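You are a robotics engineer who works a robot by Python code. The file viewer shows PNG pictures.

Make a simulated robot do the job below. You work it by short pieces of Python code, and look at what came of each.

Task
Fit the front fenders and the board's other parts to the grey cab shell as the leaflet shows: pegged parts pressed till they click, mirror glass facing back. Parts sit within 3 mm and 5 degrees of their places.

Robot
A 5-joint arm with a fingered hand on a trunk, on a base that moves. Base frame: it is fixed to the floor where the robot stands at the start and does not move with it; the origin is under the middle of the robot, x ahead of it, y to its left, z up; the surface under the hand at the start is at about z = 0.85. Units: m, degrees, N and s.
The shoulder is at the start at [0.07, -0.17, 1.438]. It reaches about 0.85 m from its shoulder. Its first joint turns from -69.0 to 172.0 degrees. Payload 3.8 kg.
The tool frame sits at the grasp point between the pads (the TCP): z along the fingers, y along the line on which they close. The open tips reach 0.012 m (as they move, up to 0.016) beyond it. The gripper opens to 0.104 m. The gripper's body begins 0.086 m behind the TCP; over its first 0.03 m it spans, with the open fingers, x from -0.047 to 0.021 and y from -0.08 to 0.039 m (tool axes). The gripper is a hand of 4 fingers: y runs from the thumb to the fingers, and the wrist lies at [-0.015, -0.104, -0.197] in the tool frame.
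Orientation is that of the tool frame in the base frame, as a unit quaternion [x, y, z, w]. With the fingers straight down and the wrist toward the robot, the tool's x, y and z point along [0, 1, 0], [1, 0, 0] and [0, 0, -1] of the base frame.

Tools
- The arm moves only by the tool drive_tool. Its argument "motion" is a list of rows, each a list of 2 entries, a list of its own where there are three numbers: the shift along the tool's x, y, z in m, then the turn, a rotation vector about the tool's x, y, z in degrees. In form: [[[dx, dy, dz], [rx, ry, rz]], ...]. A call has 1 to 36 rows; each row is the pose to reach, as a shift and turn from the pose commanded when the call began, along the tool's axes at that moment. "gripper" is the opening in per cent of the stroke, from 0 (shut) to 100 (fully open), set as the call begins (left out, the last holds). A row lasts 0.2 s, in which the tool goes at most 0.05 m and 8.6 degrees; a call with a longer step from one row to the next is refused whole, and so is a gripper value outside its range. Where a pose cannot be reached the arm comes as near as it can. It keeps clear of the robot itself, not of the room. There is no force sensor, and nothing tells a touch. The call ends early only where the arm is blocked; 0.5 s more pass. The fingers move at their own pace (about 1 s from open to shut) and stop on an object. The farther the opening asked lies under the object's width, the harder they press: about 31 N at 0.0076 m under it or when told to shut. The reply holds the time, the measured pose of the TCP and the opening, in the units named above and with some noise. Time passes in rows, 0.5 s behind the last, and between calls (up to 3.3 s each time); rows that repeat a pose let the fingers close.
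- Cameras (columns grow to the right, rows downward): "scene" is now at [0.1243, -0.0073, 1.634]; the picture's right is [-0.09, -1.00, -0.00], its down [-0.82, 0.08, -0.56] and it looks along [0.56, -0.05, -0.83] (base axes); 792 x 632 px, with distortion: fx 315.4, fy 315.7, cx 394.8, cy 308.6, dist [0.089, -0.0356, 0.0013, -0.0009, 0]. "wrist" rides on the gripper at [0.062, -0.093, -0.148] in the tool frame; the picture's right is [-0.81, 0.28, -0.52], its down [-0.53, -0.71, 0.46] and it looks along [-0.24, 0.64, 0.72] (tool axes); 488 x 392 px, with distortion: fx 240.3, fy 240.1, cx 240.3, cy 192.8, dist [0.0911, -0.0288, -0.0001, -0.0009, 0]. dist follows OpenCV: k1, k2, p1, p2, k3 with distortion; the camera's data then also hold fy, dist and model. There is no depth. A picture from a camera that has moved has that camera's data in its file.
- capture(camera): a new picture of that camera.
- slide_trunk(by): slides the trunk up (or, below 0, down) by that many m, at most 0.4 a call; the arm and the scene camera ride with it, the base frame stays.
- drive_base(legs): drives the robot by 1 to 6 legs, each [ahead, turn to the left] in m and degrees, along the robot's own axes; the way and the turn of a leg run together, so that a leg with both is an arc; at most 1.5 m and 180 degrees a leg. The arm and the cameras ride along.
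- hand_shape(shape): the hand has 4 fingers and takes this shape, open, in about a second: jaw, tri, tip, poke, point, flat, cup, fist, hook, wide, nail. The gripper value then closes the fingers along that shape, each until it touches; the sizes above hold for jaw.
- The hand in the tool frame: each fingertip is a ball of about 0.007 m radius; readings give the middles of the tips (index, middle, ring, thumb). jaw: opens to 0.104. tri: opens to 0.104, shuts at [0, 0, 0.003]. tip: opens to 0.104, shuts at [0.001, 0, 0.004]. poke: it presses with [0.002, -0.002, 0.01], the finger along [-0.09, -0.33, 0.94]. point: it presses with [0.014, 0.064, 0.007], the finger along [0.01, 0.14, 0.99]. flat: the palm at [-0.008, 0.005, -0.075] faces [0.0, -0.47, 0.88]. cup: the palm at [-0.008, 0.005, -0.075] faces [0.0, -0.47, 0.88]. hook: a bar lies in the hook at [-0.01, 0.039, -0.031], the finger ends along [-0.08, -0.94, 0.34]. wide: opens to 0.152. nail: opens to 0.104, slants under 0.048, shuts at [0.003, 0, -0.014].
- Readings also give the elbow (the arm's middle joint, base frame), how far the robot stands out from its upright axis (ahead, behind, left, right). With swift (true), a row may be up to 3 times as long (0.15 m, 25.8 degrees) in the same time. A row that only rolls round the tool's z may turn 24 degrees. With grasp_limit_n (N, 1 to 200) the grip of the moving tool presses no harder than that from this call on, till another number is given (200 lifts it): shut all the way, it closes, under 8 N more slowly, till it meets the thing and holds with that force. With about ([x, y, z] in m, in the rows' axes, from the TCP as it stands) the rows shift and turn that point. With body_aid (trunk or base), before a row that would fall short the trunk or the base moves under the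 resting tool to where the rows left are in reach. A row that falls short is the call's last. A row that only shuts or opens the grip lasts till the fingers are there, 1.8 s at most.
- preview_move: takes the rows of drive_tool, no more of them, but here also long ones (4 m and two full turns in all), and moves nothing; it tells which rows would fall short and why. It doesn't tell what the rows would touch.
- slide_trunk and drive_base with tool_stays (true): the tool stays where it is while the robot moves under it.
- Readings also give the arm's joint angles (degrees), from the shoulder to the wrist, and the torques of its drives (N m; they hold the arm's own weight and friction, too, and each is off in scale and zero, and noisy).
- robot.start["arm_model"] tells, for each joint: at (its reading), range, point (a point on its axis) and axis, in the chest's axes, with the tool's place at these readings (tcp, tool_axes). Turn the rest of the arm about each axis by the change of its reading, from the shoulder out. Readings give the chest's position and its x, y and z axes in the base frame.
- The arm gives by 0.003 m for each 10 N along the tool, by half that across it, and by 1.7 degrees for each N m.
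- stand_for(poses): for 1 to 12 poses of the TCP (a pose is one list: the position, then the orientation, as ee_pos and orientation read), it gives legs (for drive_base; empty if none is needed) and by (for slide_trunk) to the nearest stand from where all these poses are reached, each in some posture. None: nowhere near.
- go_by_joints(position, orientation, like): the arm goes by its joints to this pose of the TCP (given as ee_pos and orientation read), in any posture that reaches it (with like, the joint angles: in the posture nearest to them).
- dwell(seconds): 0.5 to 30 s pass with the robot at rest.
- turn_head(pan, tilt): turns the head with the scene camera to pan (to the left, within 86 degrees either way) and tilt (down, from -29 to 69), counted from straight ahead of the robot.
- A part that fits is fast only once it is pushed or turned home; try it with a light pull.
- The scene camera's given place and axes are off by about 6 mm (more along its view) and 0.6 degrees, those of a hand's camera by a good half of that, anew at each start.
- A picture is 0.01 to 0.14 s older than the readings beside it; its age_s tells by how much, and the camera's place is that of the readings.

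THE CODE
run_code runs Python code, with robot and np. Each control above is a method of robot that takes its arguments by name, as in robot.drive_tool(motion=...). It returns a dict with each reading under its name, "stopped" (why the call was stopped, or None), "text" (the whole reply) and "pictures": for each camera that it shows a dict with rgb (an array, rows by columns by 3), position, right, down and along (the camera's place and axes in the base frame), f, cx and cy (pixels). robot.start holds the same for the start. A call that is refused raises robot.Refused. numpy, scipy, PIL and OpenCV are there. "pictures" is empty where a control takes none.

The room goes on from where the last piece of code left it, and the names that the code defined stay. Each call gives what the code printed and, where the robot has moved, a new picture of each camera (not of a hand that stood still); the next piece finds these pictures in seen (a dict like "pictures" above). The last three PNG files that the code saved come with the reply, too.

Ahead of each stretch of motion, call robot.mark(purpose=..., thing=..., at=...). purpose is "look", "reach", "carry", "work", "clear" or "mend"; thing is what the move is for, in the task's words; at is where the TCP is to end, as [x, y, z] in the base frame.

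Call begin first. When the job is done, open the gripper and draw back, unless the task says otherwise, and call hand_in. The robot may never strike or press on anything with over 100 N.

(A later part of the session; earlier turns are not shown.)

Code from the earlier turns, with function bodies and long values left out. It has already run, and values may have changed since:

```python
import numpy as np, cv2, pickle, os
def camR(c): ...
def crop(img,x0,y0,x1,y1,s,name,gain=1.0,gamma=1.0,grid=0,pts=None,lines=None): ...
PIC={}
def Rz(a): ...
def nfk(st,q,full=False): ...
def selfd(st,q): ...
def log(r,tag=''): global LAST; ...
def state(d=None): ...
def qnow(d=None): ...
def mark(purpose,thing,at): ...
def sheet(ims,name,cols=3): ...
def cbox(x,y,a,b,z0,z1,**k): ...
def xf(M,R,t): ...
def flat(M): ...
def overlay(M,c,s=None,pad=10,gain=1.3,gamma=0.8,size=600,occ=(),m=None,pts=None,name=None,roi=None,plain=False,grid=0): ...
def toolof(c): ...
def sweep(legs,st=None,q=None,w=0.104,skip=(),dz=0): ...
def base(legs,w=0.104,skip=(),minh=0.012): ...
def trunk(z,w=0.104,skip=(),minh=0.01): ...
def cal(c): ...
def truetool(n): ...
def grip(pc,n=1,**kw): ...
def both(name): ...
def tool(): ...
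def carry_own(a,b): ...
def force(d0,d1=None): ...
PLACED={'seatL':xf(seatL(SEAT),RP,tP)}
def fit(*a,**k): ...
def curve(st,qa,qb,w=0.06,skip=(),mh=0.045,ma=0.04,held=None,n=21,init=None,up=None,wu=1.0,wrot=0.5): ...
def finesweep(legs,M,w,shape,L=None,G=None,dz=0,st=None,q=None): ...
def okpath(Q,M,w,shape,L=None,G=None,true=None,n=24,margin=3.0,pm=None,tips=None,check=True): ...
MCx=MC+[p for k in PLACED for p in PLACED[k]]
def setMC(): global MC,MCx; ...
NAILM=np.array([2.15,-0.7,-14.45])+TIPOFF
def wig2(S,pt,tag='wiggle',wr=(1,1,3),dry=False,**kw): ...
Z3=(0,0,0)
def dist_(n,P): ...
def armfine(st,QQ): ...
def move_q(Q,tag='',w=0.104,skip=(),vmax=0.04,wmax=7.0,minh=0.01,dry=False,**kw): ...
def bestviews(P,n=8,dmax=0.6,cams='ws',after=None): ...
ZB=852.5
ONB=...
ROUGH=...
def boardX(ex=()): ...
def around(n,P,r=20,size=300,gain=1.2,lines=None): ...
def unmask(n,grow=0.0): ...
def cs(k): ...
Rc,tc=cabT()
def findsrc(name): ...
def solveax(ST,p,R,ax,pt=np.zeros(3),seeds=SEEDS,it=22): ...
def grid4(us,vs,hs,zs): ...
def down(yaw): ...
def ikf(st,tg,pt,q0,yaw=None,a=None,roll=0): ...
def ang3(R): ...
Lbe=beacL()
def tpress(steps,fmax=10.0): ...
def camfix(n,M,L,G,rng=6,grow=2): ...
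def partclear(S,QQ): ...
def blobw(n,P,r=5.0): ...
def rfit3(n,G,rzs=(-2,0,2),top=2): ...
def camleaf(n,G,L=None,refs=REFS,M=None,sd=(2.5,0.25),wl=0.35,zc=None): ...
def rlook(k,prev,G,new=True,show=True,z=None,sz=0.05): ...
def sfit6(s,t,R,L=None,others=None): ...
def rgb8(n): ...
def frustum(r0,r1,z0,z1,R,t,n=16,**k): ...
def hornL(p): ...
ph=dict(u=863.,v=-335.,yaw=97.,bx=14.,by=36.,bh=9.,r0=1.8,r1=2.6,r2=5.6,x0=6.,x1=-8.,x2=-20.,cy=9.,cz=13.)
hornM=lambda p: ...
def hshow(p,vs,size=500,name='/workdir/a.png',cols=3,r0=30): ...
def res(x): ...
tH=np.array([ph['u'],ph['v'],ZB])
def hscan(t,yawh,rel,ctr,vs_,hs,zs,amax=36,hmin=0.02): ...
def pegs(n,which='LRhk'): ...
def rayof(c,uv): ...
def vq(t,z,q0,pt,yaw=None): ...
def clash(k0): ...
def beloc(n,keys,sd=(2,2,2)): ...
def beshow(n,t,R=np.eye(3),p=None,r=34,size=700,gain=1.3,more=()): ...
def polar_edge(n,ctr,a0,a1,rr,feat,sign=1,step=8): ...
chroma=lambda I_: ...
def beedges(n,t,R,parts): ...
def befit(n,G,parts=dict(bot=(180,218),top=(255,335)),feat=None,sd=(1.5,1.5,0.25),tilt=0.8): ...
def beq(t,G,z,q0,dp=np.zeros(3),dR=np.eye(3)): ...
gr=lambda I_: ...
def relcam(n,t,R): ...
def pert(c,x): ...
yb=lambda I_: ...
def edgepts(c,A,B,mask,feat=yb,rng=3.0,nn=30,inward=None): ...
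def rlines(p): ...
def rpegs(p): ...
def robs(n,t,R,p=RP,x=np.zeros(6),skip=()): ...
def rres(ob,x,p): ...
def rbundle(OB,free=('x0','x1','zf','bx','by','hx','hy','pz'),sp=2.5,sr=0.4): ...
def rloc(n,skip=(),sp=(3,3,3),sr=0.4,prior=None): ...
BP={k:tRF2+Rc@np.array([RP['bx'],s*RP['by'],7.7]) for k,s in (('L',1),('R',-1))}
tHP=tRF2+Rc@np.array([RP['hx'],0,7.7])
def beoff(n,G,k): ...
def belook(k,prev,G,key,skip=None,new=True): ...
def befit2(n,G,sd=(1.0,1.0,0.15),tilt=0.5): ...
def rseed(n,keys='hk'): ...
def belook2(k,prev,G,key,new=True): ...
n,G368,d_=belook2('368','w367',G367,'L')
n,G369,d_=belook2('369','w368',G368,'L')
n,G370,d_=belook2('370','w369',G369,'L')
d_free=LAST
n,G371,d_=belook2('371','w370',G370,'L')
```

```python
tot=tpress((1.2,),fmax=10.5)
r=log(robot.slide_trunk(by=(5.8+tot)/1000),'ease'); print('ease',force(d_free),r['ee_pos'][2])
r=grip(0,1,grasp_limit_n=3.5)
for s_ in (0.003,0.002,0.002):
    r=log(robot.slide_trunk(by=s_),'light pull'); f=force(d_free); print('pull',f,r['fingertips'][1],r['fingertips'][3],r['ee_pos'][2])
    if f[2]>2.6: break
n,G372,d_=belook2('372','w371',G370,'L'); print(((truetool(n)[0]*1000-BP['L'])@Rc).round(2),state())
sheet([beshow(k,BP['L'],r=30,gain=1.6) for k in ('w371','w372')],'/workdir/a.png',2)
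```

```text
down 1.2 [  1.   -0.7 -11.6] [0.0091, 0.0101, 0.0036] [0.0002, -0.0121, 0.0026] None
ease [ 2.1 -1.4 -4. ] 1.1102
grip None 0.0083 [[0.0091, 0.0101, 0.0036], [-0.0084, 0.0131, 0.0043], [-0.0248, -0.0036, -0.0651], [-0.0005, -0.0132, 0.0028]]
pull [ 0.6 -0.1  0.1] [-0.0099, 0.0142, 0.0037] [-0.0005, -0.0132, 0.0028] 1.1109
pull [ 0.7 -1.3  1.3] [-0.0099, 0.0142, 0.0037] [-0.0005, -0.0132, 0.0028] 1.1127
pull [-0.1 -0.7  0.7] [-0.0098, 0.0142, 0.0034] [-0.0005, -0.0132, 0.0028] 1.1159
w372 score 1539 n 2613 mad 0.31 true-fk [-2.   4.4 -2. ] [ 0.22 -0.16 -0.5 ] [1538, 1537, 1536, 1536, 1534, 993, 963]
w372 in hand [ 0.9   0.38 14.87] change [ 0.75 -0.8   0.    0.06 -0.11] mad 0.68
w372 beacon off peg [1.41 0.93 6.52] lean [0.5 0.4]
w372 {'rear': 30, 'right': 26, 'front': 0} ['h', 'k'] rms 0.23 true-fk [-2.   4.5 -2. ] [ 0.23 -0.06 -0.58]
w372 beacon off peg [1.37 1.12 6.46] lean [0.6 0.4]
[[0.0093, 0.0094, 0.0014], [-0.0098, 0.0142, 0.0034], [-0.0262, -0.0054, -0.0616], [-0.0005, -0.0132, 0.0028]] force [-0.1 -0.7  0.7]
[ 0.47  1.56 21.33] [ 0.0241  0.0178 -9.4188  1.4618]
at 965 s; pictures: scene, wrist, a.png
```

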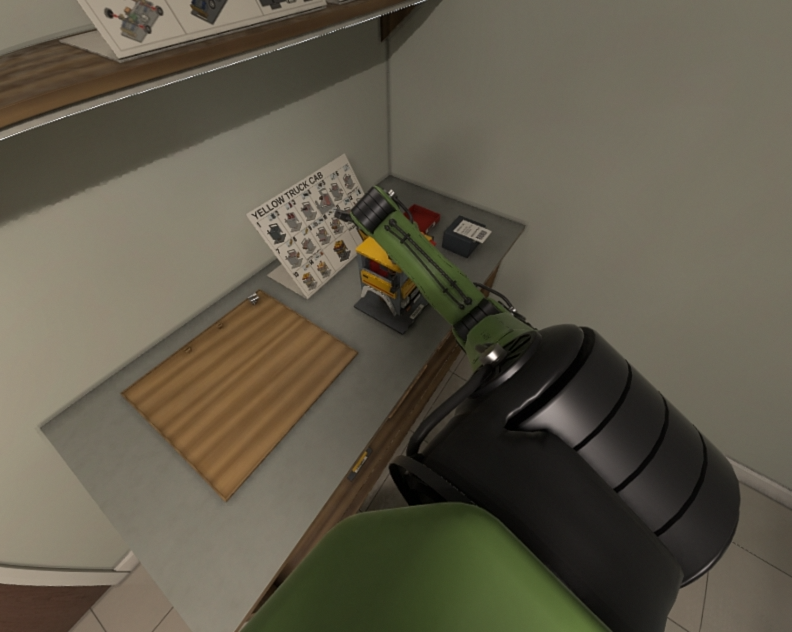

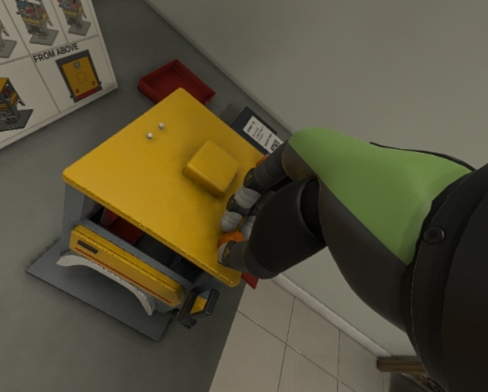

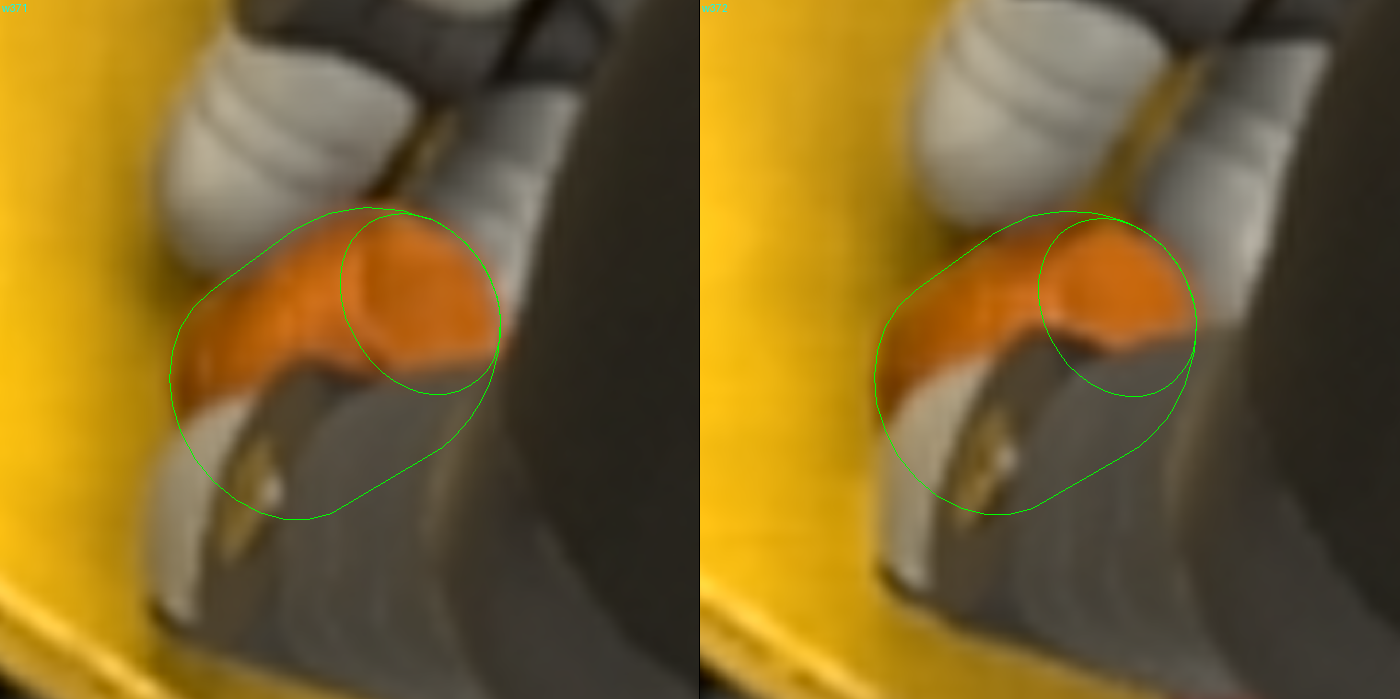

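```python
mark('clear','beacon',tool()[0]+[0,0,0.023])
r=grip(44,1,grasp_limit_n=200)
r=log(robot.slide_trunk(by=0.0225),'trunk'); print(state(),qnow())
PLACED['beaconL']=xf(Lbe,np.eye(3),BP['L']); setMC()
both('373'); n='w373'; PIC[n]['own']=carry_own('w372',n); camfix(n,MCx,None,None,rng=5)
beshow(n,BP['L'],r=30,gain=1.4).save('/workdir/a.png')
def hsc(t,yawh,ctr,vs_,hs,zs,amax=36,q3=14):
    p=(t+Rz(yawh)@np.array(ctr))/1000; R=down(yawh-90); c=solveax(grid4([0.0249],vs_,hs,zs),p,R,[0,1,0],it=18)
    return c[(abs(c[:,9])<amax)&(c[:,6]>q3)&(c[:,10]>0.025)&(c[:,11]>0.02)&(c[:,5]<80)]
for nm,t,yw,hs,zs in (('pick',tH,75.5,np.arange(10,46,5.),np.arange(1.0,1.26,0.025)),('place',tHP,-0.6,np.arange(-3,24,3.),np.arange(1.25,1.47,0.03))):
    c=hsc(t,yw,(0,0,0),[0.018,-0.03,-0.07,-0.11],hs,zs,amax=27); print(nm)
    for v_ in np.unique(c[:,1])[::-1]:
        for h_ in np.unique(c[c[:,1]==v_][:,2]):
            e=c[(c[:,1]==v_)&(c[:,2]==h_)]; b_=e[np.argmax(e[:,6])] if nm=='pick' else e[-1]; print('  v',v_,'h',h_,'z%.3f..%.3f a%+.0f..%+.0f'%(e[:,3].min(),e[:,3].max(),e[0,9],e[-1,9]),'best z%.3f'%b_[3],b_[4:9].round(),'arm %.3f'%b_[10])
```

```text
grip None 0.0456 [[0.0086, 0.0303, 0.0035], [-0.0075, 0.0304, 0.0043], [-0.0255, -0.0076, -0.056], [0.0001, -0.031, 0.0026]]
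[ 0.0239  0.0181 -9.4188  1.4841] [  21.3   36.9   92.8 -101.5   66. ]
w373 score 1478 n 2535 mad 0.31 true-fk [-2.5  3.7 -1.8] [ 0.2  -0.09 -0.58] [1476, 1476, 1475, 1392, 1390, 975, 696]
pick
  v 0.018 h 35.0 z1.050..1.075 a-14..-15 best z1.050 [ 77.  54.  17. -61.  -5.] arm 0.070
  v 0.018 h 40.0 z1.000..1.100 a-12..-24 best z1.050 [ 65.  59.  27. -66.  -3.] arm 0.060
  v 0.018 h 45.0 z1.000..1.000 a-23..-23 best z1.000 [ 69.  66.  28. -70.  -6.] arm 0.034
  v -0.03 h 25.0 z1.025..1.075 a-5..-7 best z1.050 [ 78.  39.  20. -64.   1.] arm 0.070
  v -0.03 h 30.0 z1.000..1.150 a-9..-12 best z1.050 [ 71.  45.  30. -70.   2.] arm 0.054
  v -0.03 h 35.0 z1.025..1.175 a-16..-17 best z1.050 [ 65.  51.  35. -72.   2.] arm 0.040
  v -0.03 h 40.0 z1.050..1.175 a-24..-23 best z1.050 [ 59.  56.  39. -74.   3.] arm 0.032
  v -0.07 h 20.0 z1.000..1.075 a+1..-3 best z1.050 [ 79.  31.  20. -64.   5.] arm 0.070
  v -0.07 h 25.0 z1.000..1.150 a-4..-7 best z1.050 [ 72.  36.  32. -71.   6.] arm 0.051
  v -0.07 h 30.0 z1.050..1.175 a-12..-12 best z1.050 [ 67.  42.  38. -74.   6.] arm 0.035
  v -0.07 h 35.0 z1.050..1.200 a-17..-16 best z1.050 [ 62.  48.  42. -77.   6.] arm 0.026
  v -0.07 h 40.0 z1.075..1.225 a-23..-18 best z1.075 [ 54.  53.  43. -76.   8.] arm 0.034
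  v -0.07 h 45.0 z1.200..1.225 a-26..-24 best z1.200 [ 44.  54.  28. -58.  17.] arm 0.070
  v -0.11 h 20.0 z1.000..1.150 a+1..-1 best z1.050 [ 75.  28.  30. -70.   9.] arm 0.055
  v -0.11 h 25.0 z1.050..1.175 a-5..-6 best z1.050 [ 70.  33.  37. -74.   9.] arm 0.036
  v -0.11 h 30.0 z1.075..1.200 a-10..-9 best z1.075 [ 63.  39.  42. -75.  11.] arm 0.037
  v -0.11 h 35.0 z1.075..1.225 a-15..-13 best z1.075 [ 59.  45.  45. -78.  11.] arm 0.030
  v -0.11 h 40.0 z1.075..1.250 a-21..-15 best z1.075 [ 54.  50.  47. -79.  11.] arm 0.026
  v -0.11 h 45.0 z1.075..1.250 a-27..-20 best z1.075 [ 48.  56.  48. -81.  12.] arm 0.026
place
  v 0.018 h -3.0 z1.250..1.460 a+9..+8 best z1.460 [ 33.  39.  63. -82.  72.] arm 0.070
  v 0.018 h 0.0 z1.250..1.460 a+5..+2 best z1.460 [ 34.  42.  60. -85.  70.] arm 0.070
  v 0.018 h 3.0 z1.280..1.460 a-1..-2 best z1.460 [ 34.  44.  56. -87.  68.] arm 0.070
  v 0.018 h 6.0 z1.280..1.460 a-5..-7 best z1.460 [ 35.  47.  52. -88.  66.] arm 0.070
  v 0.018 h 9.0 z1.310..1.460 a-11..-11 best z1.460 [ 35.  49.  47. -89.  64.] arm 0.070
  v 0.018 h 12.0 z1.310..1.460 a-15..-15 best z1.460 [ 35.  51.  43. -89.  63.] arm 0.070
  v 0.018 h 15.0 z1.310..1.460 a-19..-18 best z1.460 [ 36.  54.  38. -88.  61.] arm 0.070
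  v 0.018 h 18.0 z1.310..1.460 a-22..-21 best z1.460 [ 36.  56.  32. -87.  60.] arm 0.070
  v 0.018 h 21.0 z1.280..1.460 a-24..-24 best z1.460 [ 37.  58.  26. -85.  58.] arm 0.070
  v -0.03 h -3.0 z1.310..1.460 a+8..+11 best z1.460 [ 27.  37.  76. -87.  79.] arm 0.070
  v -0.03 h 0.0 z1.340..1.460 a+2..+4 best z1.460 [ 28.  40.  72. -91.  76.] arm 0.070
  v -0.03 h 3.0 z1.370..1.460 a-3..-2 best z1.460 [ 29.  42.  68. -94.  73.] arm 0.070
  v -0.03 h 6.0 z1.370..1.460 a-9..-7 best z1.460 [ 30.  44.  64. -97.  70.] arm 0.070
  v -0.03 h 9.0 z1.400..1.460 a-14..-13 best z1.460 [ 30.  47.  59. -98.  68.] arm 0.070
  v -0.03 h 12.0 z1.400..1.460 a-18..-17 best z1.460 [ 31.  49.  54. -99.  66.] arm 0.070
  v -0.03 h 15.0 z1.400..1.460 a-23..-22 best z1.460 [ 31.  51.  49. -99.  63.] arm 0.070
  v -0.03 h 18.0 z1.430..1.460 a-27..-26 best z1.460 [ 31.  53.  44. -99.  61.] arm 0.070
  v -0.07 h -3.0 z1.340..1.460 a+11..+18 best z1.460 [ 20.  36.  88. -88.  87.] arm 0.070
  v -0.07 h 0.0 z1.370..1.460 a+5..+8 best z1.460 [ 23.  38.  83. -95.  82.] arm 0.070
  v -0.07 h 3.0 z1.400..1.460 a-1..+1 best z1.460 [ 25.  40.  78. -99.  78.] arm 0.070
  v -0.07 h 6.0 z1.430..1.460 a-7..-6 best z1.460 [  26.   42.   73. -102.   74.] arm 0.070
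  v -0.07 h 9.0 z1.430..1.460 a-13..-12 best z1.460 [  27.   44.   68. -104.   71.] arm 0.070
  v -0.07 h 12.0 z1.460..1.460 a-18..-18 best z1.460 [  28.   47.   63. -106.   69.] arm 0.070
  v -0.07 h 15.0 z1.460..1.460 a-23..-23 best z1.460 [  28.   49.   58. -107.   66.] arm 0.070
  v -0.11 h -3.0 z1.370..1.400 a+19..+22 best z1.400 [ 20.  36. 101. -98.  89.] arm 0.070
  v -0.11 h 0.0 z1.400..1.460 a+11..+18 best z1.460 [ 15.  37.  95. -93.  92.] arm 0.070
  v -0.11 h 3.0 z1.430..1.460 a+4..+6 best z1.460 [  20.   38.   88. -101.   85.] arm 0.070
  v -0.11 h 6.0 z1.460..1.460 a-2..-2 best z1.460 [  22.   40.   83. -106.   80.] arm 0.070
at 968 s; pictures: scene, wrist, a.png
```

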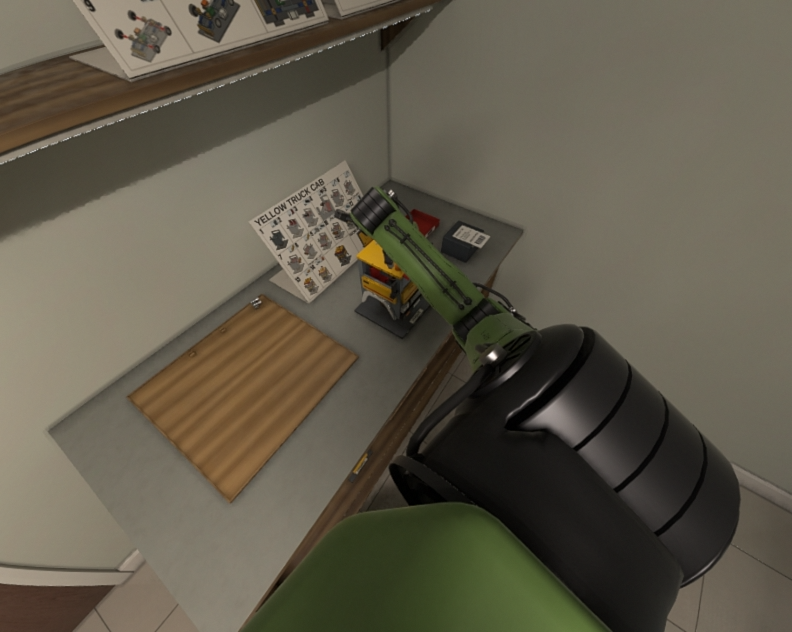

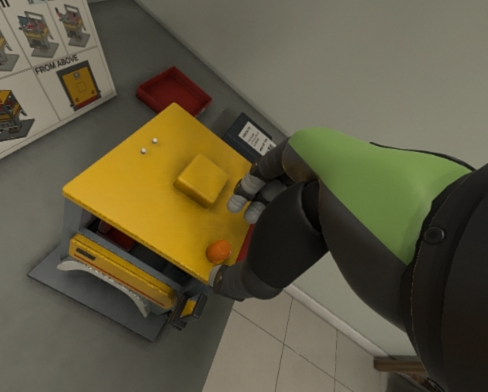

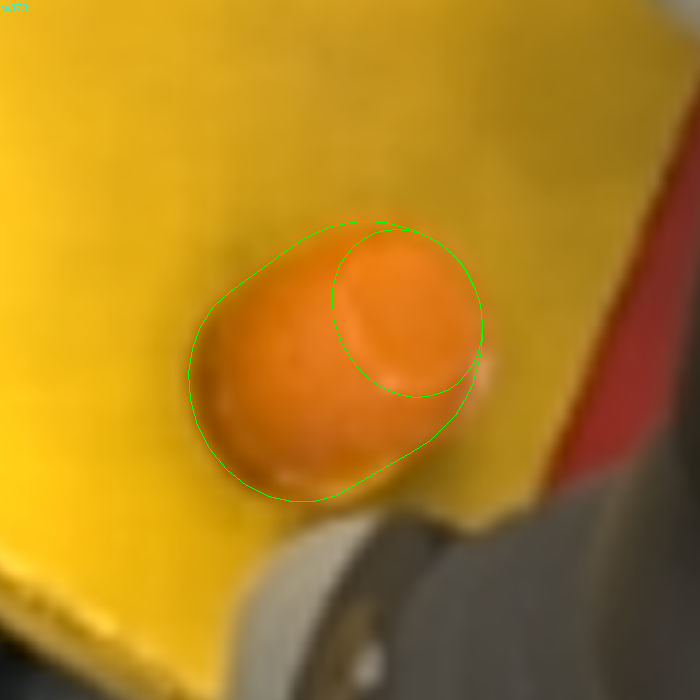

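```python
NL=[k for k in PIC if k[0]=='w' and 'read' in PIC[k] and PIC[k]['read'].get('shape')=='nail']
last=None
for k in NL:
    d0=PIC[k]['read']; s_=(round(d0['gripper_width']*1000),)
    if last is None or abs(s_[0]-last[0])>2: print(k,d0['gripper_width'],(np.array(d0['fingertips'])[[0,3]]*1000).round(1).tolist(),np.round(ang3(toolof(PIC[k])[1])))
    last=s_
print(NAILM)
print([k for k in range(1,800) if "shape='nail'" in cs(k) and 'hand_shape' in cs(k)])
```

```text
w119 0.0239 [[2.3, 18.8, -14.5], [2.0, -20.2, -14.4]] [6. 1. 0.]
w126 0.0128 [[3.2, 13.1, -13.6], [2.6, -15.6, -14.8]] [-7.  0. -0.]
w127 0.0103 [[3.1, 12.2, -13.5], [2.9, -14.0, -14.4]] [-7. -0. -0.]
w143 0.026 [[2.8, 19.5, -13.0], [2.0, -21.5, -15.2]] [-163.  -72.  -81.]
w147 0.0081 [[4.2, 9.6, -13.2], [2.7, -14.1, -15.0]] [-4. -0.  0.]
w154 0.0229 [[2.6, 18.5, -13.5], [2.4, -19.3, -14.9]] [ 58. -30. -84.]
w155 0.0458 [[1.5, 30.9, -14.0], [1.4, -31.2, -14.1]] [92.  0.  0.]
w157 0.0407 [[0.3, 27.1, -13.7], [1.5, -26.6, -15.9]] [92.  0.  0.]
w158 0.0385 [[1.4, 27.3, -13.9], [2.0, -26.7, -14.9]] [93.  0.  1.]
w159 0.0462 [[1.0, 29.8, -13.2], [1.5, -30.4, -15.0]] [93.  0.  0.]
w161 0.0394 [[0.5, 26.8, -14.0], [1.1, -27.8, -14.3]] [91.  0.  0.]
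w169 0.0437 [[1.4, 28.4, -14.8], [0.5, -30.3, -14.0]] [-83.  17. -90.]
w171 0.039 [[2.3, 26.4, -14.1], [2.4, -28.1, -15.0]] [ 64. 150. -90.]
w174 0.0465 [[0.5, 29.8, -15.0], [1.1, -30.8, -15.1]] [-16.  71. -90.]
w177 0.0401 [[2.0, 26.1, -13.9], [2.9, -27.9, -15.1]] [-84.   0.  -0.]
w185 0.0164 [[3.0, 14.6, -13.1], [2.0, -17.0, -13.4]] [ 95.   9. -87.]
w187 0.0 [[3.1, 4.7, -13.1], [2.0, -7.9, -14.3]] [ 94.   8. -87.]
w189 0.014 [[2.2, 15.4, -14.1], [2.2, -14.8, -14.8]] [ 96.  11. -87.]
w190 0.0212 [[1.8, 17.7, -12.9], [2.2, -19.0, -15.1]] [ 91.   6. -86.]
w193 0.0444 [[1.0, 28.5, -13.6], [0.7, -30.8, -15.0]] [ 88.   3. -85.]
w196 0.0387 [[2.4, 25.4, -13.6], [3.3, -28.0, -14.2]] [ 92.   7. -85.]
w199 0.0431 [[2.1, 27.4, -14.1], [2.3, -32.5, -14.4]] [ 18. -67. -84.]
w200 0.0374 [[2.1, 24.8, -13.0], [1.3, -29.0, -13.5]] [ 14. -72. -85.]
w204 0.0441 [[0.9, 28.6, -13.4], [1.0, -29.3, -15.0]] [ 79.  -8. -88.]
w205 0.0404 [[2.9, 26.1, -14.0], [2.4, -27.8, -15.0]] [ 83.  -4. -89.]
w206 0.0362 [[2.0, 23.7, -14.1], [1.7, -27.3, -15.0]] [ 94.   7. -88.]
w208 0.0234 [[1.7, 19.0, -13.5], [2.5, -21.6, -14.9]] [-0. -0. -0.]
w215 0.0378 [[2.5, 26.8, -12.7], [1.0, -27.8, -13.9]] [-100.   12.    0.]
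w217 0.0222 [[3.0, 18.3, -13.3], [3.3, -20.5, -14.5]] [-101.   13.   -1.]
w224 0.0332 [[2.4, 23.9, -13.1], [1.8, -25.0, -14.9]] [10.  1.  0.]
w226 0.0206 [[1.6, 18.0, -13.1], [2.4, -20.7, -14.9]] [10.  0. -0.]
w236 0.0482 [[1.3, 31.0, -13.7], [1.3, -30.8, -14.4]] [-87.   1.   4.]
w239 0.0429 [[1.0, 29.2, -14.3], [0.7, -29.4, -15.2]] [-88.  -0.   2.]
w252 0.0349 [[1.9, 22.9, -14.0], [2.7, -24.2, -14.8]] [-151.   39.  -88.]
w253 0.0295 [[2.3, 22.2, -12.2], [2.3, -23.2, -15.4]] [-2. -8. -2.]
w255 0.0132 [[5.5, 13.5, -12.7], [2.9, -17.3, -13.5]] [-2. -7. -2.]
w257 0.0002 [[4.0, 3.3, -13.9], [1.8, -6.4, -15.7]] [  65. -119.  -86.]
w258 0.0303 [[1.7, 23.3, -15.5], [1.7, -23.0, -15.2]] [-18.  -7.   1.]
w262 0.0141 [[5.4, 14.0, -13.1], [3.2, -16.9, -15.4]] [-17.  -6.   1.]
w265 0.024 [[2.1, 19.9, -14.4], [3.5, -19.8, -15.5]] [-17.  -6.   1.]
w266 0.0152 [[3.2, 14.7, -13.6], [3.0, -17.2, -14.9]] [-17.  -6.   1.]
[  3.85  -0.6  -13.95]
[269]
at 968 s; pictures: none, as the robot has not moved
```

```python
ims=[crop(cal(k),195,190,300,295,4.7,None,1.7,0.85) for k in ('w155','w157','w215','w217','w225','w238')]
sheet(ims,'/workdir/a.png',3)
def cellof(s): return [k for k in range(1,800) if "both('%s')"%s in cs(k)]
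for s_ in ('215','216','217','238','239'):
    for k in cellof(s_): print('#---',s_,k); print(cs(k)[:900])
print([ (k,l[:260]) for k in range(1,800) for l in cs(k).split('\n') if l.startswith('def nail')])
```

```text
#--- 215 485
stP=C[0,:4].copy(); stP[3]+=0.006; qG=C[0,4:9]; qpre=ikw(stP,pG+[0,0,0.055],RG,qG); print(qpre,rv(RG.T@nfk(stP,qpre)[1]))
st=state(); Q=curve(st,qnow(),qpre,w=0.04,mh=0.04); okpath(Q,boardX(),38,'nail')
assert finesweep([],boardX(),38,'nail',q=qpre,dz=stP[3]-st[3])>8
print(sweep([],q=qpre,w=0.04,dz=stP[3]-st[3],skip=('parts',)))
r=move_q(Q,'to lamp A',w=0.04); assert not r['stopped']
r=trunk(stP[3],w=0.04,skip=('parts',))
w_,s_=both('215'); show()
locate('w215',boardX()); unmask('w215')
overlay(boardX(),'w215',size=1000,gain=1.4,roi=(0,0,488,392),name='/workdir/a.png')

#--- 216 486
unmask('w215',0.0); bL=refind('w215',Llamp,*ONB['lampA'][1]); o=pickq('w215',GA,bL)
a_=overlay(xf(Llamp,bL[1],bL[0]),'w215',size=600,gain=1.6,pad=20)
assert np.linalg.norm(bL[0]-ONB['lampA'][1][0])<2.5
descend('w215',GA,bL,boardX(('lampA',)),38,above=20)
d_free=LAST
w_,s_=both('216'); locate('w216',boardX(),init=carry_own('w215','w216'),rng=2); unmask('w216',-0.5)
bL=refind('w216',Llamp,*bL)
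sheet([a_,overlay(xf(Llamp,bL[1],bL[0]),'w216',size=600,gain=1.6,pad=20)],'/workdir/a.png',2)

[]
at 968 s; pictures: a.png
```

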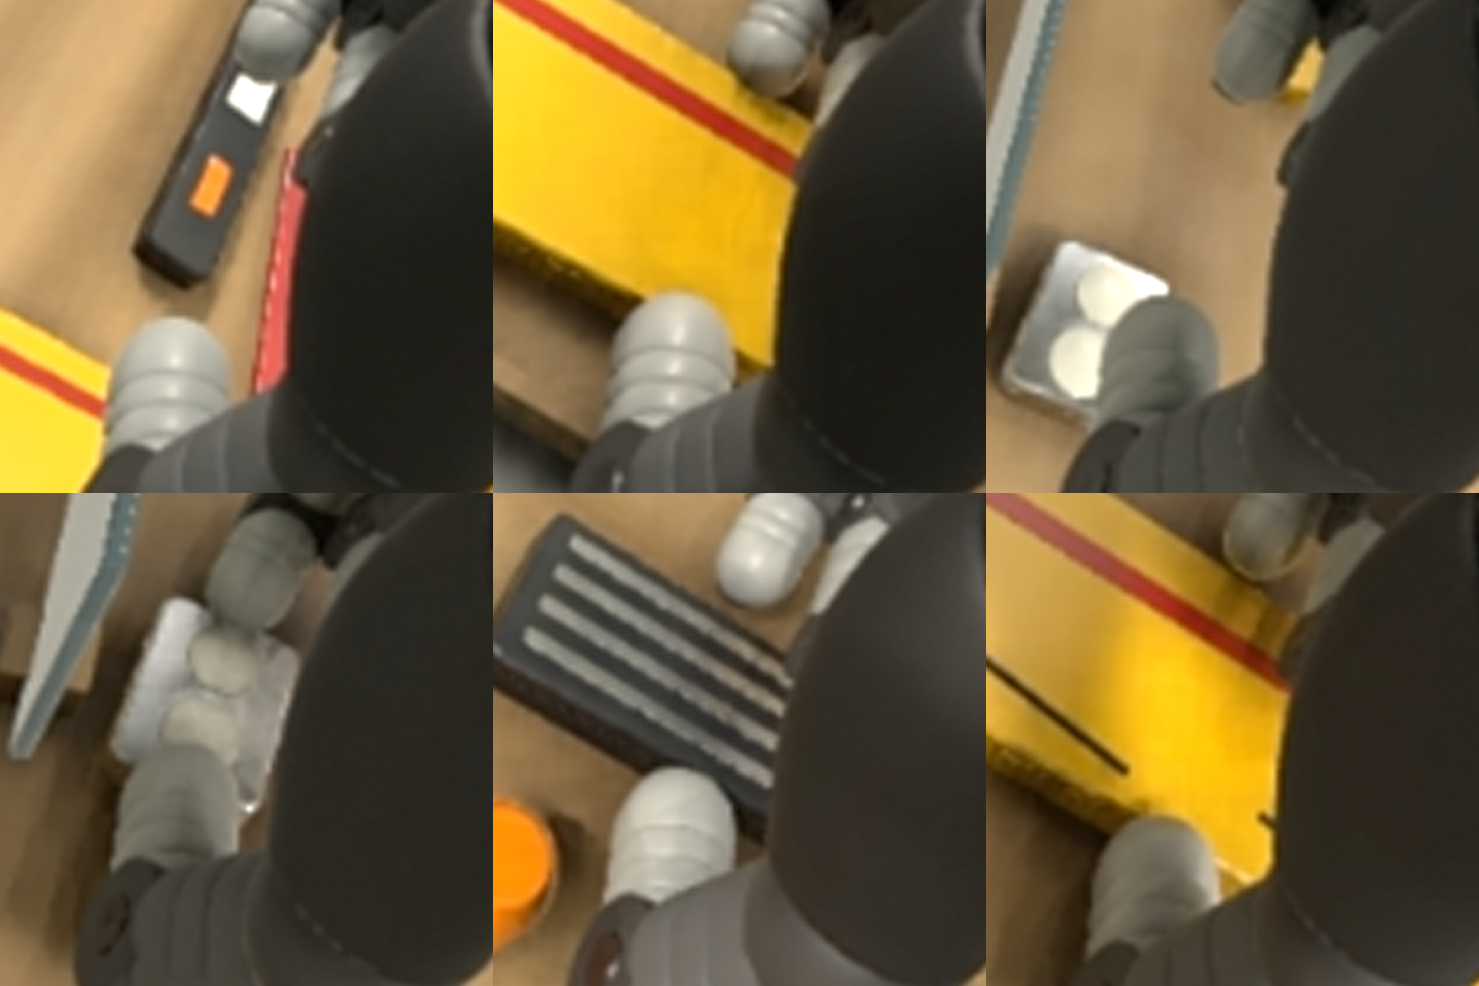

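```python
NE=NAILM+[0,0,8.6]; Lhorn=hornL(ph); RH=Rz(ph['yaw']); ROUGH.pop('horn',None); ONB['horn']=(Lhorn,(tH,RH))
def nailq(st,t,Rh,q0,off=(0,2,7.2),roll=1.5,dp=np.zeros(3)):
    x,cst,an=ikf(st,t+Rh@np.array(off,float)-dp,NE,q0,yaw=np.degrees(np.arctan2(-Rh[1,1],-Rh[0,1])),roll=roll); return x,cst,an
st_=state()
for h_ in (36,37.5,39,40.5):
    for z_ in (0.99,1.01,1.03,1.05,1.08):
        S_=np.r_[st_[:2],h_,z_]; x,cst,an=nailq(S_,tH,RH,[68,57,27,-66,-3],dp=np.array([0,0,-2.5]))
        if cst<1e-3: print(h_,z_,x.round(1),'a %.1f'%an[1],'arm %.3f'%armfine(S_,x),'self %.3f'%selfd(S_[None],x[None])[0])
        else: print(h_,z_,'-')
for h_ in (10,12,14,16):
    for z_ in (1.29,1.33,1.37):
        S_=np.r_[st_[:2],h_,z_]; x,cst,an=nailq(S_,tHP,Rc,[45,55,55,-104,55],off=(0,0,7.2),dp=np.array([-3,3,-2.])); print('place',h_,z_,x.round(1),'a %.1f'%an[1],'cost %.2g'%cst,'arm %.3f'%armfine(S_,x))
for nm in ('base','finesweep','sweep'): print(findsrc(nm))
```

```text
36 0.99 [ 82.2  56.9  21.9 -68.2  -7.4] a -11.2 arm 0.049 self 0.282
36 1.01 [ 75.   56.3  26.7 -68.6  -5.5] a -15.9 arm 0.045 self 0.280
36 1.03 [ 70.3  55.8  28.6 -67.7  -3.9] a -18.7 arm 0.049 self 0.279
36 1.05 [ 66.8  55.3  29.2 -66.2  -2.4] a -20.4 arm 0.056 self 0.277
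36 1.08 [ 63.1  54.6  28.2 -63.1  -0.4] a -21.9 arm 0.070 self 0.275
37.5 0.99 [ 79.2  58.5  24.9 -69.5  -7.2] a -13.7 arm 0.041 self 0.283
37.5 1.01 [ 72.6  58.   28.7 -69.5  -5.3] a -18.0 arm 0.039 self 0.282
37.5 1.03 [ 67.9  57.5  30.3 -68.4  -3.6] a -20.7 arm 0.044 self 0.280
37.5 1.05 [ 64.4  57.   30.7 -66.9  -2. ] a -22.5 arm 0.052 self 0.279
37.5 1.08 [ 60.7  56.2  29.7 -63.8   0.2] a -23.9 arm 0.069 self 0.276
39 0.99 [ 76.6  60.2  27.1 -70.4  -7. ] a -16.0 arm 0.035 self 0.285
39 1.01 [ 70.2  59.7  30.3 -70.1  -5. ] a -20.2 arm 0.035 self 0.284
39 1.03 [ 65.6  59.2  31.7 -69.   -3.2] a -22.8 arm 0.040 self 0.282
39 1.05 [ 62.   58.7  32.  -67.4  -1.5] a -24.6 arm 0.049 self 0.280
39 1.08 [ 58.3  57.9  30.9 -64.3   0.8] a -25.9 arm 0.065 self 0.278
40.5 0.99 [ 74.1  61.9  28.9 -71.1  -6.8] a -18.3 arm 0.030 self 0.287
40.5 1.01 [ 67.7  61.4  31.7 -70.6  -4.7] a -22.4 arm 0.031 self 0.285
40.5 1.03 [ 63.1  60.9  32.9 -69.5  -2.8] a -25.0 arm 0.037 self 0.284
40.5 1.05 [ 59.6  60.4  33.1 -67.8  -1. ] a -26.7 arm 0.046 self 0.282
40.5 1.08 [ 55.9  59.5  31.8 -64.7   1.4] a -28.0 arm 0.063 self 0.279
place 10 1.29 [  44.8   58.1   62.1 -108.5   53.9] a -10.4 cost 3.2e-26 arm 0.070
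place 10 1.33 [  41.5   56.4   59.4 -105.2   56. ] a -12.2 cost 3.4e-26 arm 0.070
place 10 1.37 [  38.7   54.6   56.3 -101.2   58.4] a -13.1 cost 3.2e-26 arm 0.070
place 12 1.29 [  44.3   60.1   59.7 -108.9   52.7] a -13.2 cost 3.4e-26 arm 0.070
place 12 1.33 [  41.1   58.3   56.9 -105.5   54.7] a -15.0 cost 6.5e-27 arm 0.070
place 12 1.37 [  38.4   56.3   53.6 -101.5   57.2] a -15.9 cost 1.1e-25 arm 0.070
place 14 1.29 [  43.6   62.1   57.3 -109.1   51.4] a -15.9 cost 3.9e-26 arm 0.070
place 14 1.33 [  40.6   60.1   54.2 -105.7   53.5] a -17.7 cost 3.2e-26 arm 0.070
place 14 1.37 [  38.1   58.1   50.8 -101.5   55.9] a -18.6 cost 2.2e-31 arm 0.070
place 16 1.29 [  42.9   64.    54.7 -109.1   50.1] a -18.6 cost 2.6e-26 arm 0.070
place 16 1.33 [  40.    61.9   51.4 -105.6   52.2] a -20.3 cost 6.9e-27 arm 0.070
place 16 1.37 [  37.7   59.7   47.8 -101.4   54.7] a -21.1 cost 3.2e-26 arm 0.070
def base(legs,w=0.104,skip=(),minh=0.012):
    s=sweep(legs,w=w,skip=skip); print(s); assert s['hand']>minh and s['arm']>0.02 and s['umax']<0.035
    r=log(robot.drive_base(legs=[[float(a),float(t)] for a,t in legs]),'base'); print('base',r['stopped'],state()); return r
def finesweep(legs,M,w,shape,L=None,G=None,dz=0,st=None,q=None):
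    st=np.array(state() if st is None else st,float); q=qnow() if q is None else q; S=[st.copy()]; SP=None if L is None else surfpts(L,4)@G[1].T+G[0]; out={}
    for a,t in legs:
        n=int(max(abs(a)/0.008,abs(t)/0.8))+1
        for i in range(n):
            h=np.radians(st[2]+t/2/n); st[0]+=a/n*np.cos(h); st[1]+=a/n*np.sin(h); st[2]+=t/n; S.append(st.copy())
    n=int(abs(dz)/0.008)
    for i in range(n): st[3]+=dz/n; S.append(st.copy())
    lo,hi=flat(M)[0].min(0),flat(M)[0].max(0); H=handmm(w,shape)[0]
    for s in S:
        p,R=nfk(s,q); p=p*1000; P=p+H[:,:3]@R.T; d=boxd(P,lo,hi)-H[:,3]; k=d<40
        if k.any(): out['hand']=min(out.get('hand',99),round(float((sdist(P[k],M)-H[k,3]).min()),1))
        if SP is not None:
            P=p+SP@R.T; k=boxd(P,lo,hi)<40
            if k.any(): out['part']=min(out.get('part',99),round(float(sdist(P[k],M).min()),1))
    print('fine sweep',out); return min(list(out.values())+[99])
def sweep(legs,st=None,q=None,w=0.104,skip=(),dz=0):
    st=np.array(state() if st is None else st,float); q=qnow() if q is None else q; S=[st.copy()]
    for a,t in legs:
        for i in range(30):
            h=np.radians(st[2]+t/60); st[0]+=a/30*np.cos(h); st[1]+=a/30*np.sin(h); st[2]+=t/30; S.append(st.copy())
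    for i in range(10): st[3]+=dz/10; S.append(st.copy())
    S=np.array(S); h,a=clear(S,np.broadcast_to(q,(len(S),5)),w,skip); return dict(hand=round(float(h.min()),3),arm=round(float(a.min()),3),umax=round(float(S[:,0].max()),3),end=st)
at 968 s; pictures: none, as the robot has not moved
```

```python
mark('reach','horn',(tH+[0,0,2])/1000)
legs=[[0,(36-state()[2])/0.99]]
assert finesweep(legs,MCx,46,'tri')>10
r=base(legs,w=0.05,skip=('cab',)); assert not r['stopped']
r=trunk(1.29,w=0.05)
r=log(robot.hand_shape(shape='nail'),'shape')
st_=state(); cand=[]
for z_ in np.arange(0.98,1.06,0.005):
    S_=np.r_[st_[:3],z_]; x,cst,an=nailq(S_,tH,RH,[72,57,27,-68,-5],dp=np.array([0,0,-2.5]))
    if cst<1e-3 and x[2]>20: cand.append((abs(x[2]-26),z_,x,an))
_,zg,qg,an=min(cand,key=lambda c_:c_[0]); print(st_,zg,qg,an)
Q=curve(st_,qnow(),qg,w=0.08,skip=(),mh=0.04)
P_,R_=nfk(np.broadcast_to(st_,(40,4)),np.array(Q)); print((P_[4::5]*1000).round().tolist())
okpath(Q,MCx+boardX(),80,'nail',n=40,margin=15); print(sweep([],q=qg,w=0.04,dz=zg+0.045-st_[3]))
r=move_q(Q,'to horn',w=0.08,gripper=39); assert not r['stopped']
r=trunk(zg+0.048,w=0.04); d_free=LAST
both('374'); n='w374'; PIC[n]['own']=np.r_[camR(PIC[n]).T@np.array([0,0,-2.5]),0,0,0]; unmask(n,0); print(LAST['fingertips'],LAST['gripper_width'])
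overlay(boardX(),n,size=1200,name='/workdir/a.png',roi=(60,120,360,360))
```

```text
fine sweep {'hand': 20.0}
{'hand': 0.149, 'arm': 0.116, 'umax': 0.024, 'end': array([ 0.0239,  0.0181, 36.4588,  1.4841])}
base None [ 0.0241  0.018  36.1856  1.484 ]
trunk None [ 0.0236  0.0193 36.1569  1.2901]
[ 0.0239  0.0192 36.1569  1.2901] 1.005 [ 76.5933  56.6599  25.6099 -68.4881  -6.1129] (np.float64(-14.500000000000005), np.float64(-15.032340300222543), np.float64(1.5000000000000133))
[[747.0, -105.0, 966.0], [773.0, -138.0, 990.0], [797.0, -172.0, 1015.0], [816.0, -207.0, 1040.0], [828.0, -244.0, 1066.0], [838.0, -280.0, 1092.0], [849.0, -312.0, 1118.0], [862.0, -340.0, 1143.0]]
room {} qm 13.5
{'hand': 0.015, 'arm': 0.084, 'umax': 0.024, 'end': array([ 0.0239,  0.0192, 36.1569,  1.05  ])}
[11] rows {'hand': 0.035, 'at': 0.99, 'arm': 0.07, 'self': 0.185, 'qm': 13.5} every row is in reach
t 977.2 stop None | st [ 0.0239  0.019  36.1569  1.2901] q [ 76.4  56.7  25.9 -68.7  -6. ] 
  tcp [ 0.863  -0.3412  1.145 ] y [ 0.9669 -0.2535  0.0275] z [-0.0407 -0.2598 -0.9648] w 0.0403 nail
trunk None [ 0.0238  0.0187 36.1569  1.0532]
[[0.0007, 0.0276, -0.0135], [-0.0092, -0.0033, -0.0466], [-0.0245, -0.0073, -0.0546], [0.0018, -0.0274, -0.0147]] 0.0403
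at 980 s; pictures: scene, wrist, a.png
```

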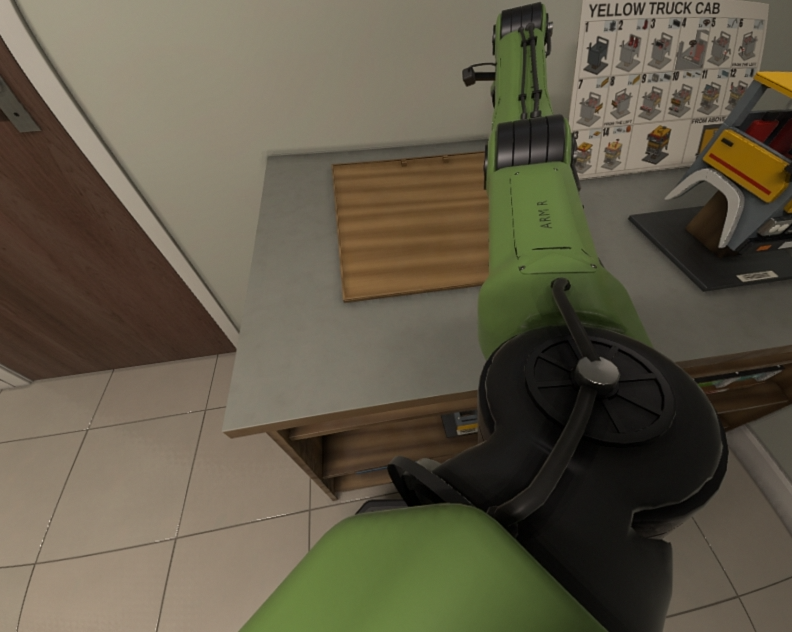

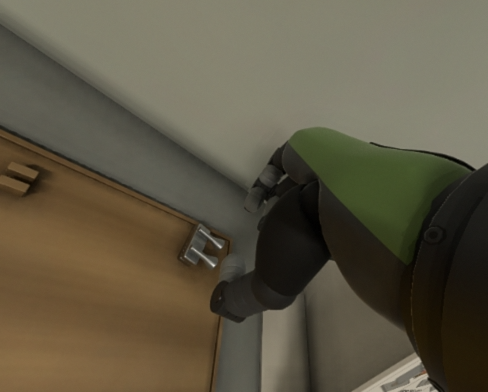

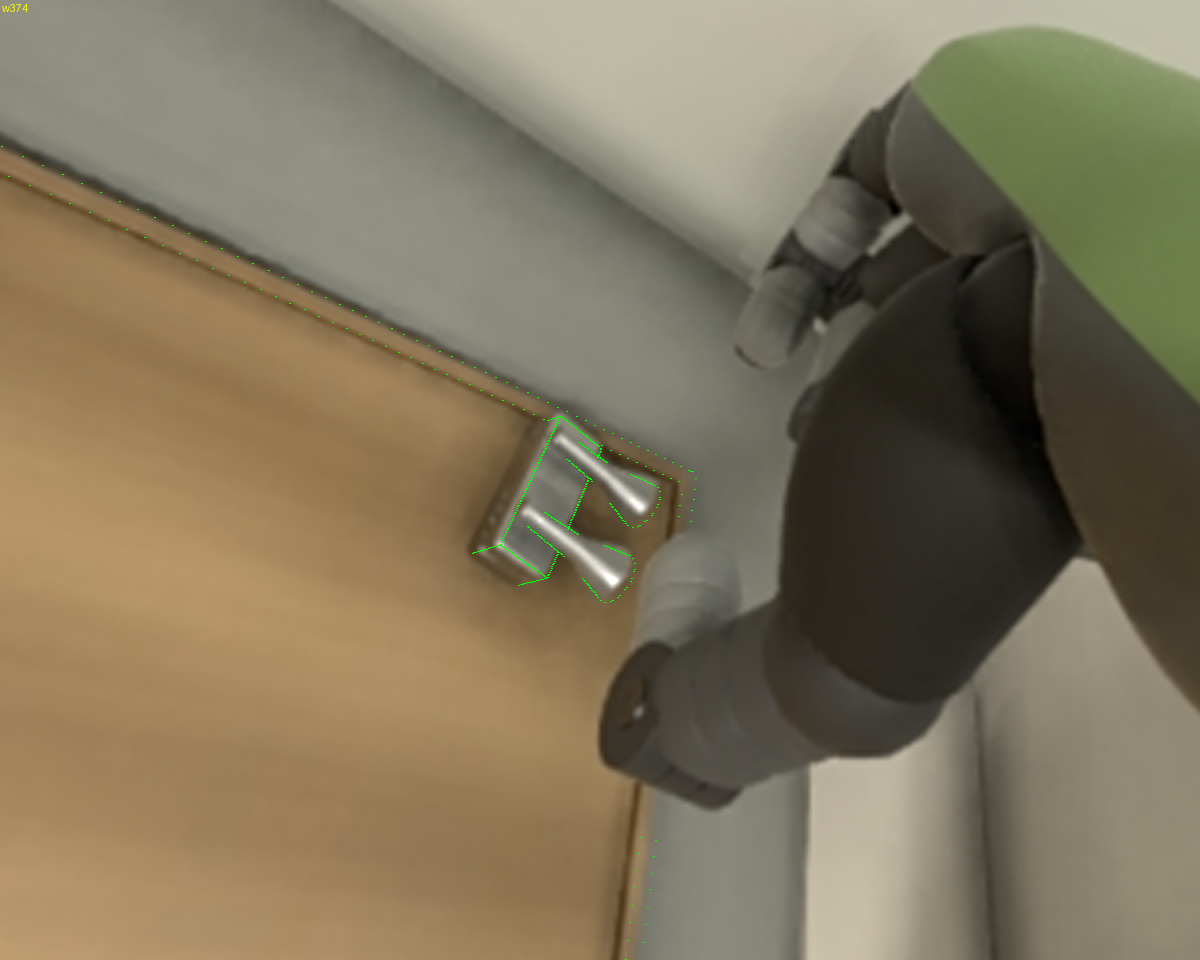

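```python
for p_ in ROUGH['blocks']: print(flat([p_])[0].min(0).round(1),flat([p_])[0].max(0).round(1))
c=cal('w374'); d_=rayof(c,np.array([18.,178.])); C_=c['position']*1000; Pb=C_+d_*(858-C_[2])/d_[2]; print(Pb,C_)
bv=[e for e in bestviews(Pb,60,1.0) if e[4] and int(''.join(ch for ch in e[1][1:] if ch.isdigit()) or 0)>288]; print(bv[:14])
ks_=['w374']+[e[1] for e in bv if e[1]!='w374'][:7]
ims=[]
for k in ks_:
    d0,cs0,uv=dist_(k,Pb); ims.append(around(k,Pb,r=22/(d0*cs0*1000/cal(k)['f']),size=380,gain=1.6))
sheet(ims,'/workdir/a.png',4)
hshow(ph,['w374'],size=900,name='/workdir/b.png',cols=1)
```

```text
[ 857.  -220.4  852.5] [ 870.1 -210.2  861.5]
[ 858.4 -119.4  852.5] [ 871.5 -109.2  861.5]
[ 864.7321 -215.1029  858.    ] [ 793.2091 -222.089  1028.3643]
[(np.float64(0.58), 'w374', -174, 67, True), (np.float64(1.11), 'w338', -177, 35, True), (np.float64(1.2), 'w339', -177, 40, True), (np.float64(1.21), 'w337', -177, 41, True), (np.float64(1.45), 'w306', 147, 25, True), (np.float64(1.74), 'w308', 141, 22, True), (np.float64(1.85), 'w295', 134, 24, True)]
at 980 s; pictures: a.png, b.png
```

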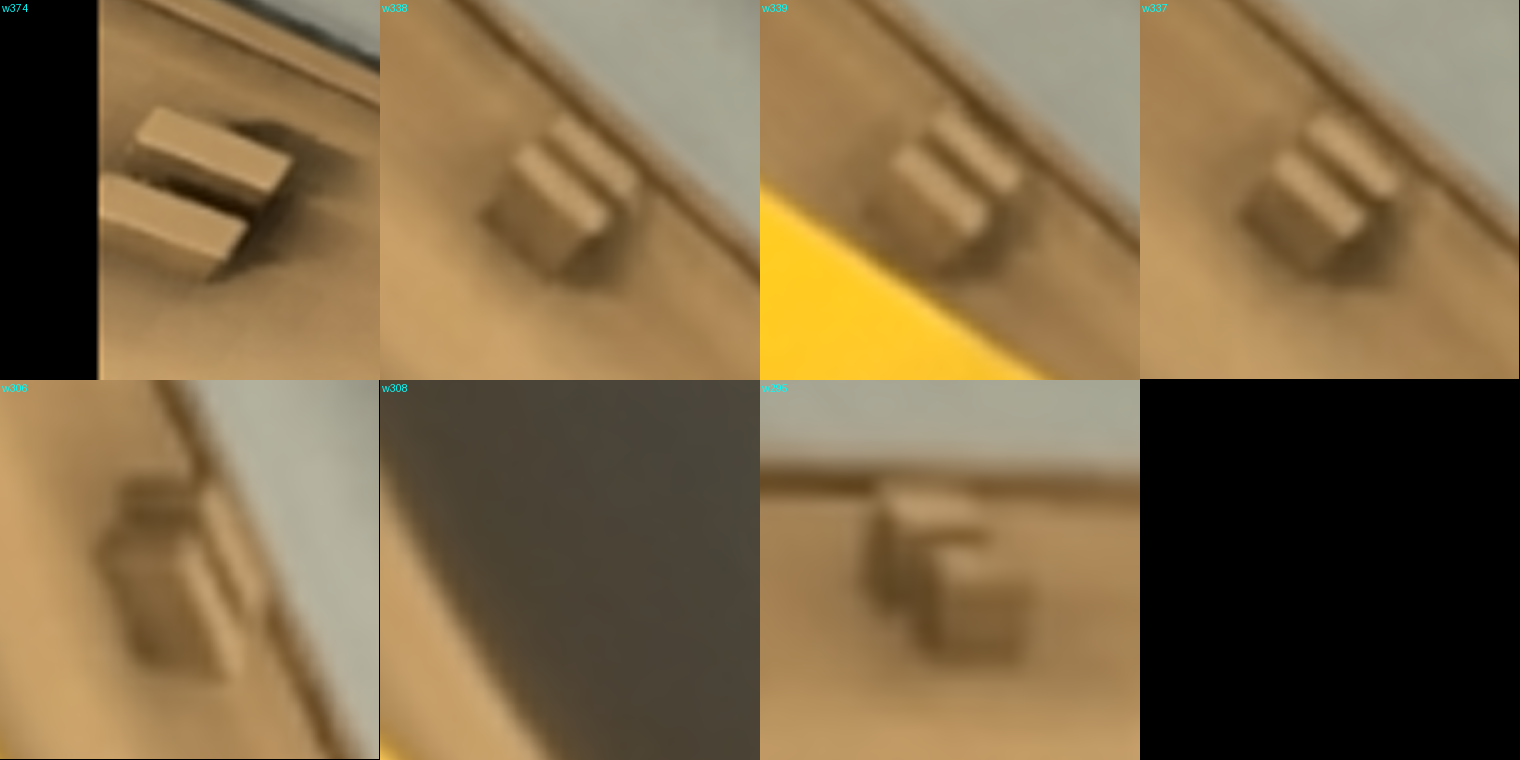

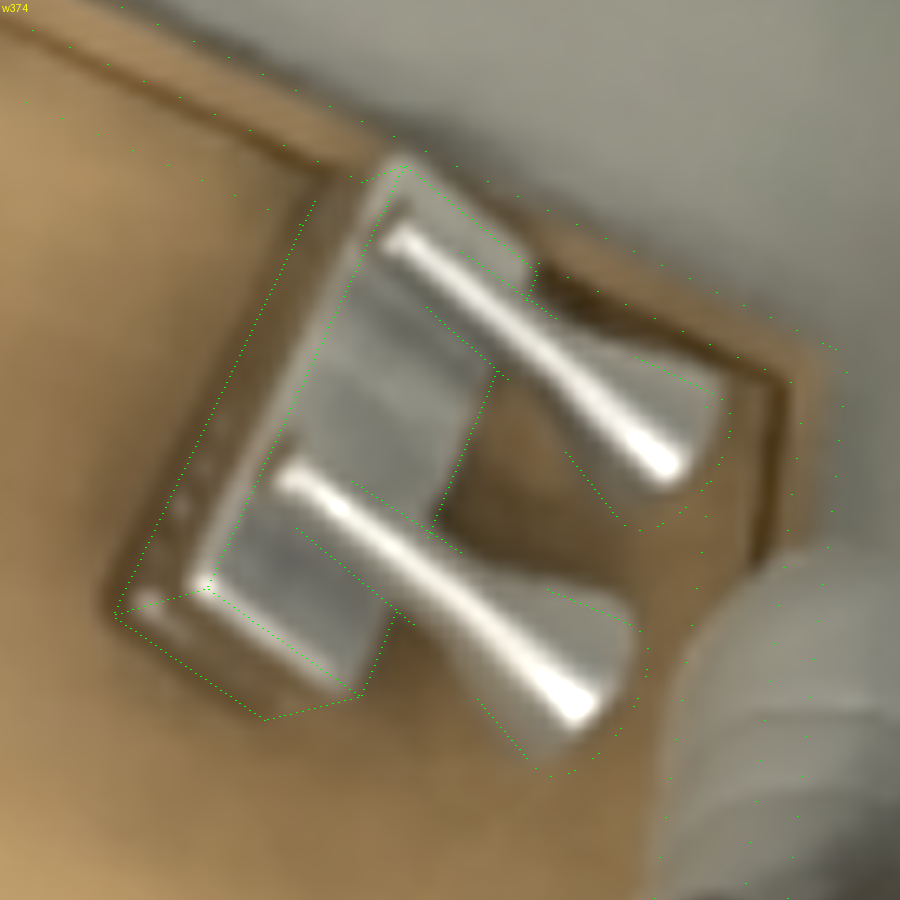

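```python
def standM(p): return xf([cbox(s*(p['sg']+p['sw'])/2,0,p['sw'],p['sl'],0,p['sh']) for s in (-1,1)],Rz(p['syaw']),np.array([p['su'],p['sv'],ZB]))
ps0=dict(su=863.6,sv=-215.3,sg=4.,sw=4.2,sl=10.2,sh=9.5,syaw=-0.8)
PIC['w374']['own'][:3]+=camR(PIC['w374']).T@np.array([-0.3,-0.4,0])
VV=['w374','w337','w338','w306','w295','w215','w216','w275','w277','w265']
for k in VV: unmask(k,1)
own0={k:PIC[k]['own'].copy() for k in VV}
p=fit(lambda p:standM(p),ps0,dict(su=2,sv=2,sg=1,sw=1,sl=1,sh=1,syaw=1),['w374','w337','w338','w339','w306','w295'],Rs=(2.5,1.6,1.2),own=np.array([0.6]*3+[0.03]*3),step=0.7); print({k:round(float(v),2) for k,v in p.items()},[o_[:3].round(2) for o_ in fit.own]); ps1=dict(p)
ims=[]
for k in ['w374','w337','w338','w306']:
    d0,cs0,uv=dist_(k,Pb); r_=16/(d0*cs0*1000/cal(k)['f']); ims.append(overlay(standM(p),k,size=380,roi=(uv[0]-r_,uv[1]-r_,uv[0]+r_,uv[1]+r_),gain=1.6))
for k in ['w374','w337','w338','w339']:
    d0,cs0,uv=dist_(k,tH+[0,-5,8]); r_=26/(d0*cs0*1000/cal(k)['f']); ims.append(overlay(hornM(ph),k,size=380,roi=(uv[0]-r_,uv[1]-r_,uv[0]+r_,uv[1]+r_),gain=1.6))
sheet(ims,'/workdir/a.png',4)
```

```text
su=863.16(0.37) sv=-214.49(0.28) sg=4.38(0.06) sw=4.63(0.05) sl=11.55(0.08) sh=9.92(0.14) syaw=-0.36(0.28)
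   w374:n214/0.12 w337:n71/0.10 w338:n88/0.17 w339:n70/0.12 w306:n83/0.22 w295:n38/0.20
   own w374 [-0.55 -0.09 -0.61  0.   -0.   -0.  ]
   own w337 [ 0.36 -0.18 -0.02  0.    0.    0.  ]
   own w338 [ 0.45 -0.25 -0.09  0.    0.    0.  ]
   own w339 [ 0.03  0.14  0.03 -0.    0.   -0.  ]
   own w306 [ 0.22 -0.1   0.05  0.    0.   -0.  ]
   own w295 [ 0.53 -0.04  0.13 -0.    0.01  0.01]
{'su': 863.16, 'sv': -214.49, 'sg': 4.38, 'sw': 4.63, 'sl': 11.55, 'sh': 9.92, 'syaw': -0.36} [array([-0.55, -0.09, -0.61]), array([ 0.36, -0.18, -0.02]), array([ 0.45, -0.25, -0.09]), array([0.03, 0.14, 0.03]), array([ 0.22, -0.1 ,  0.05]), array([ 0.53, -0.04,  0.13])]
at 980 s; pictures: a.png
```

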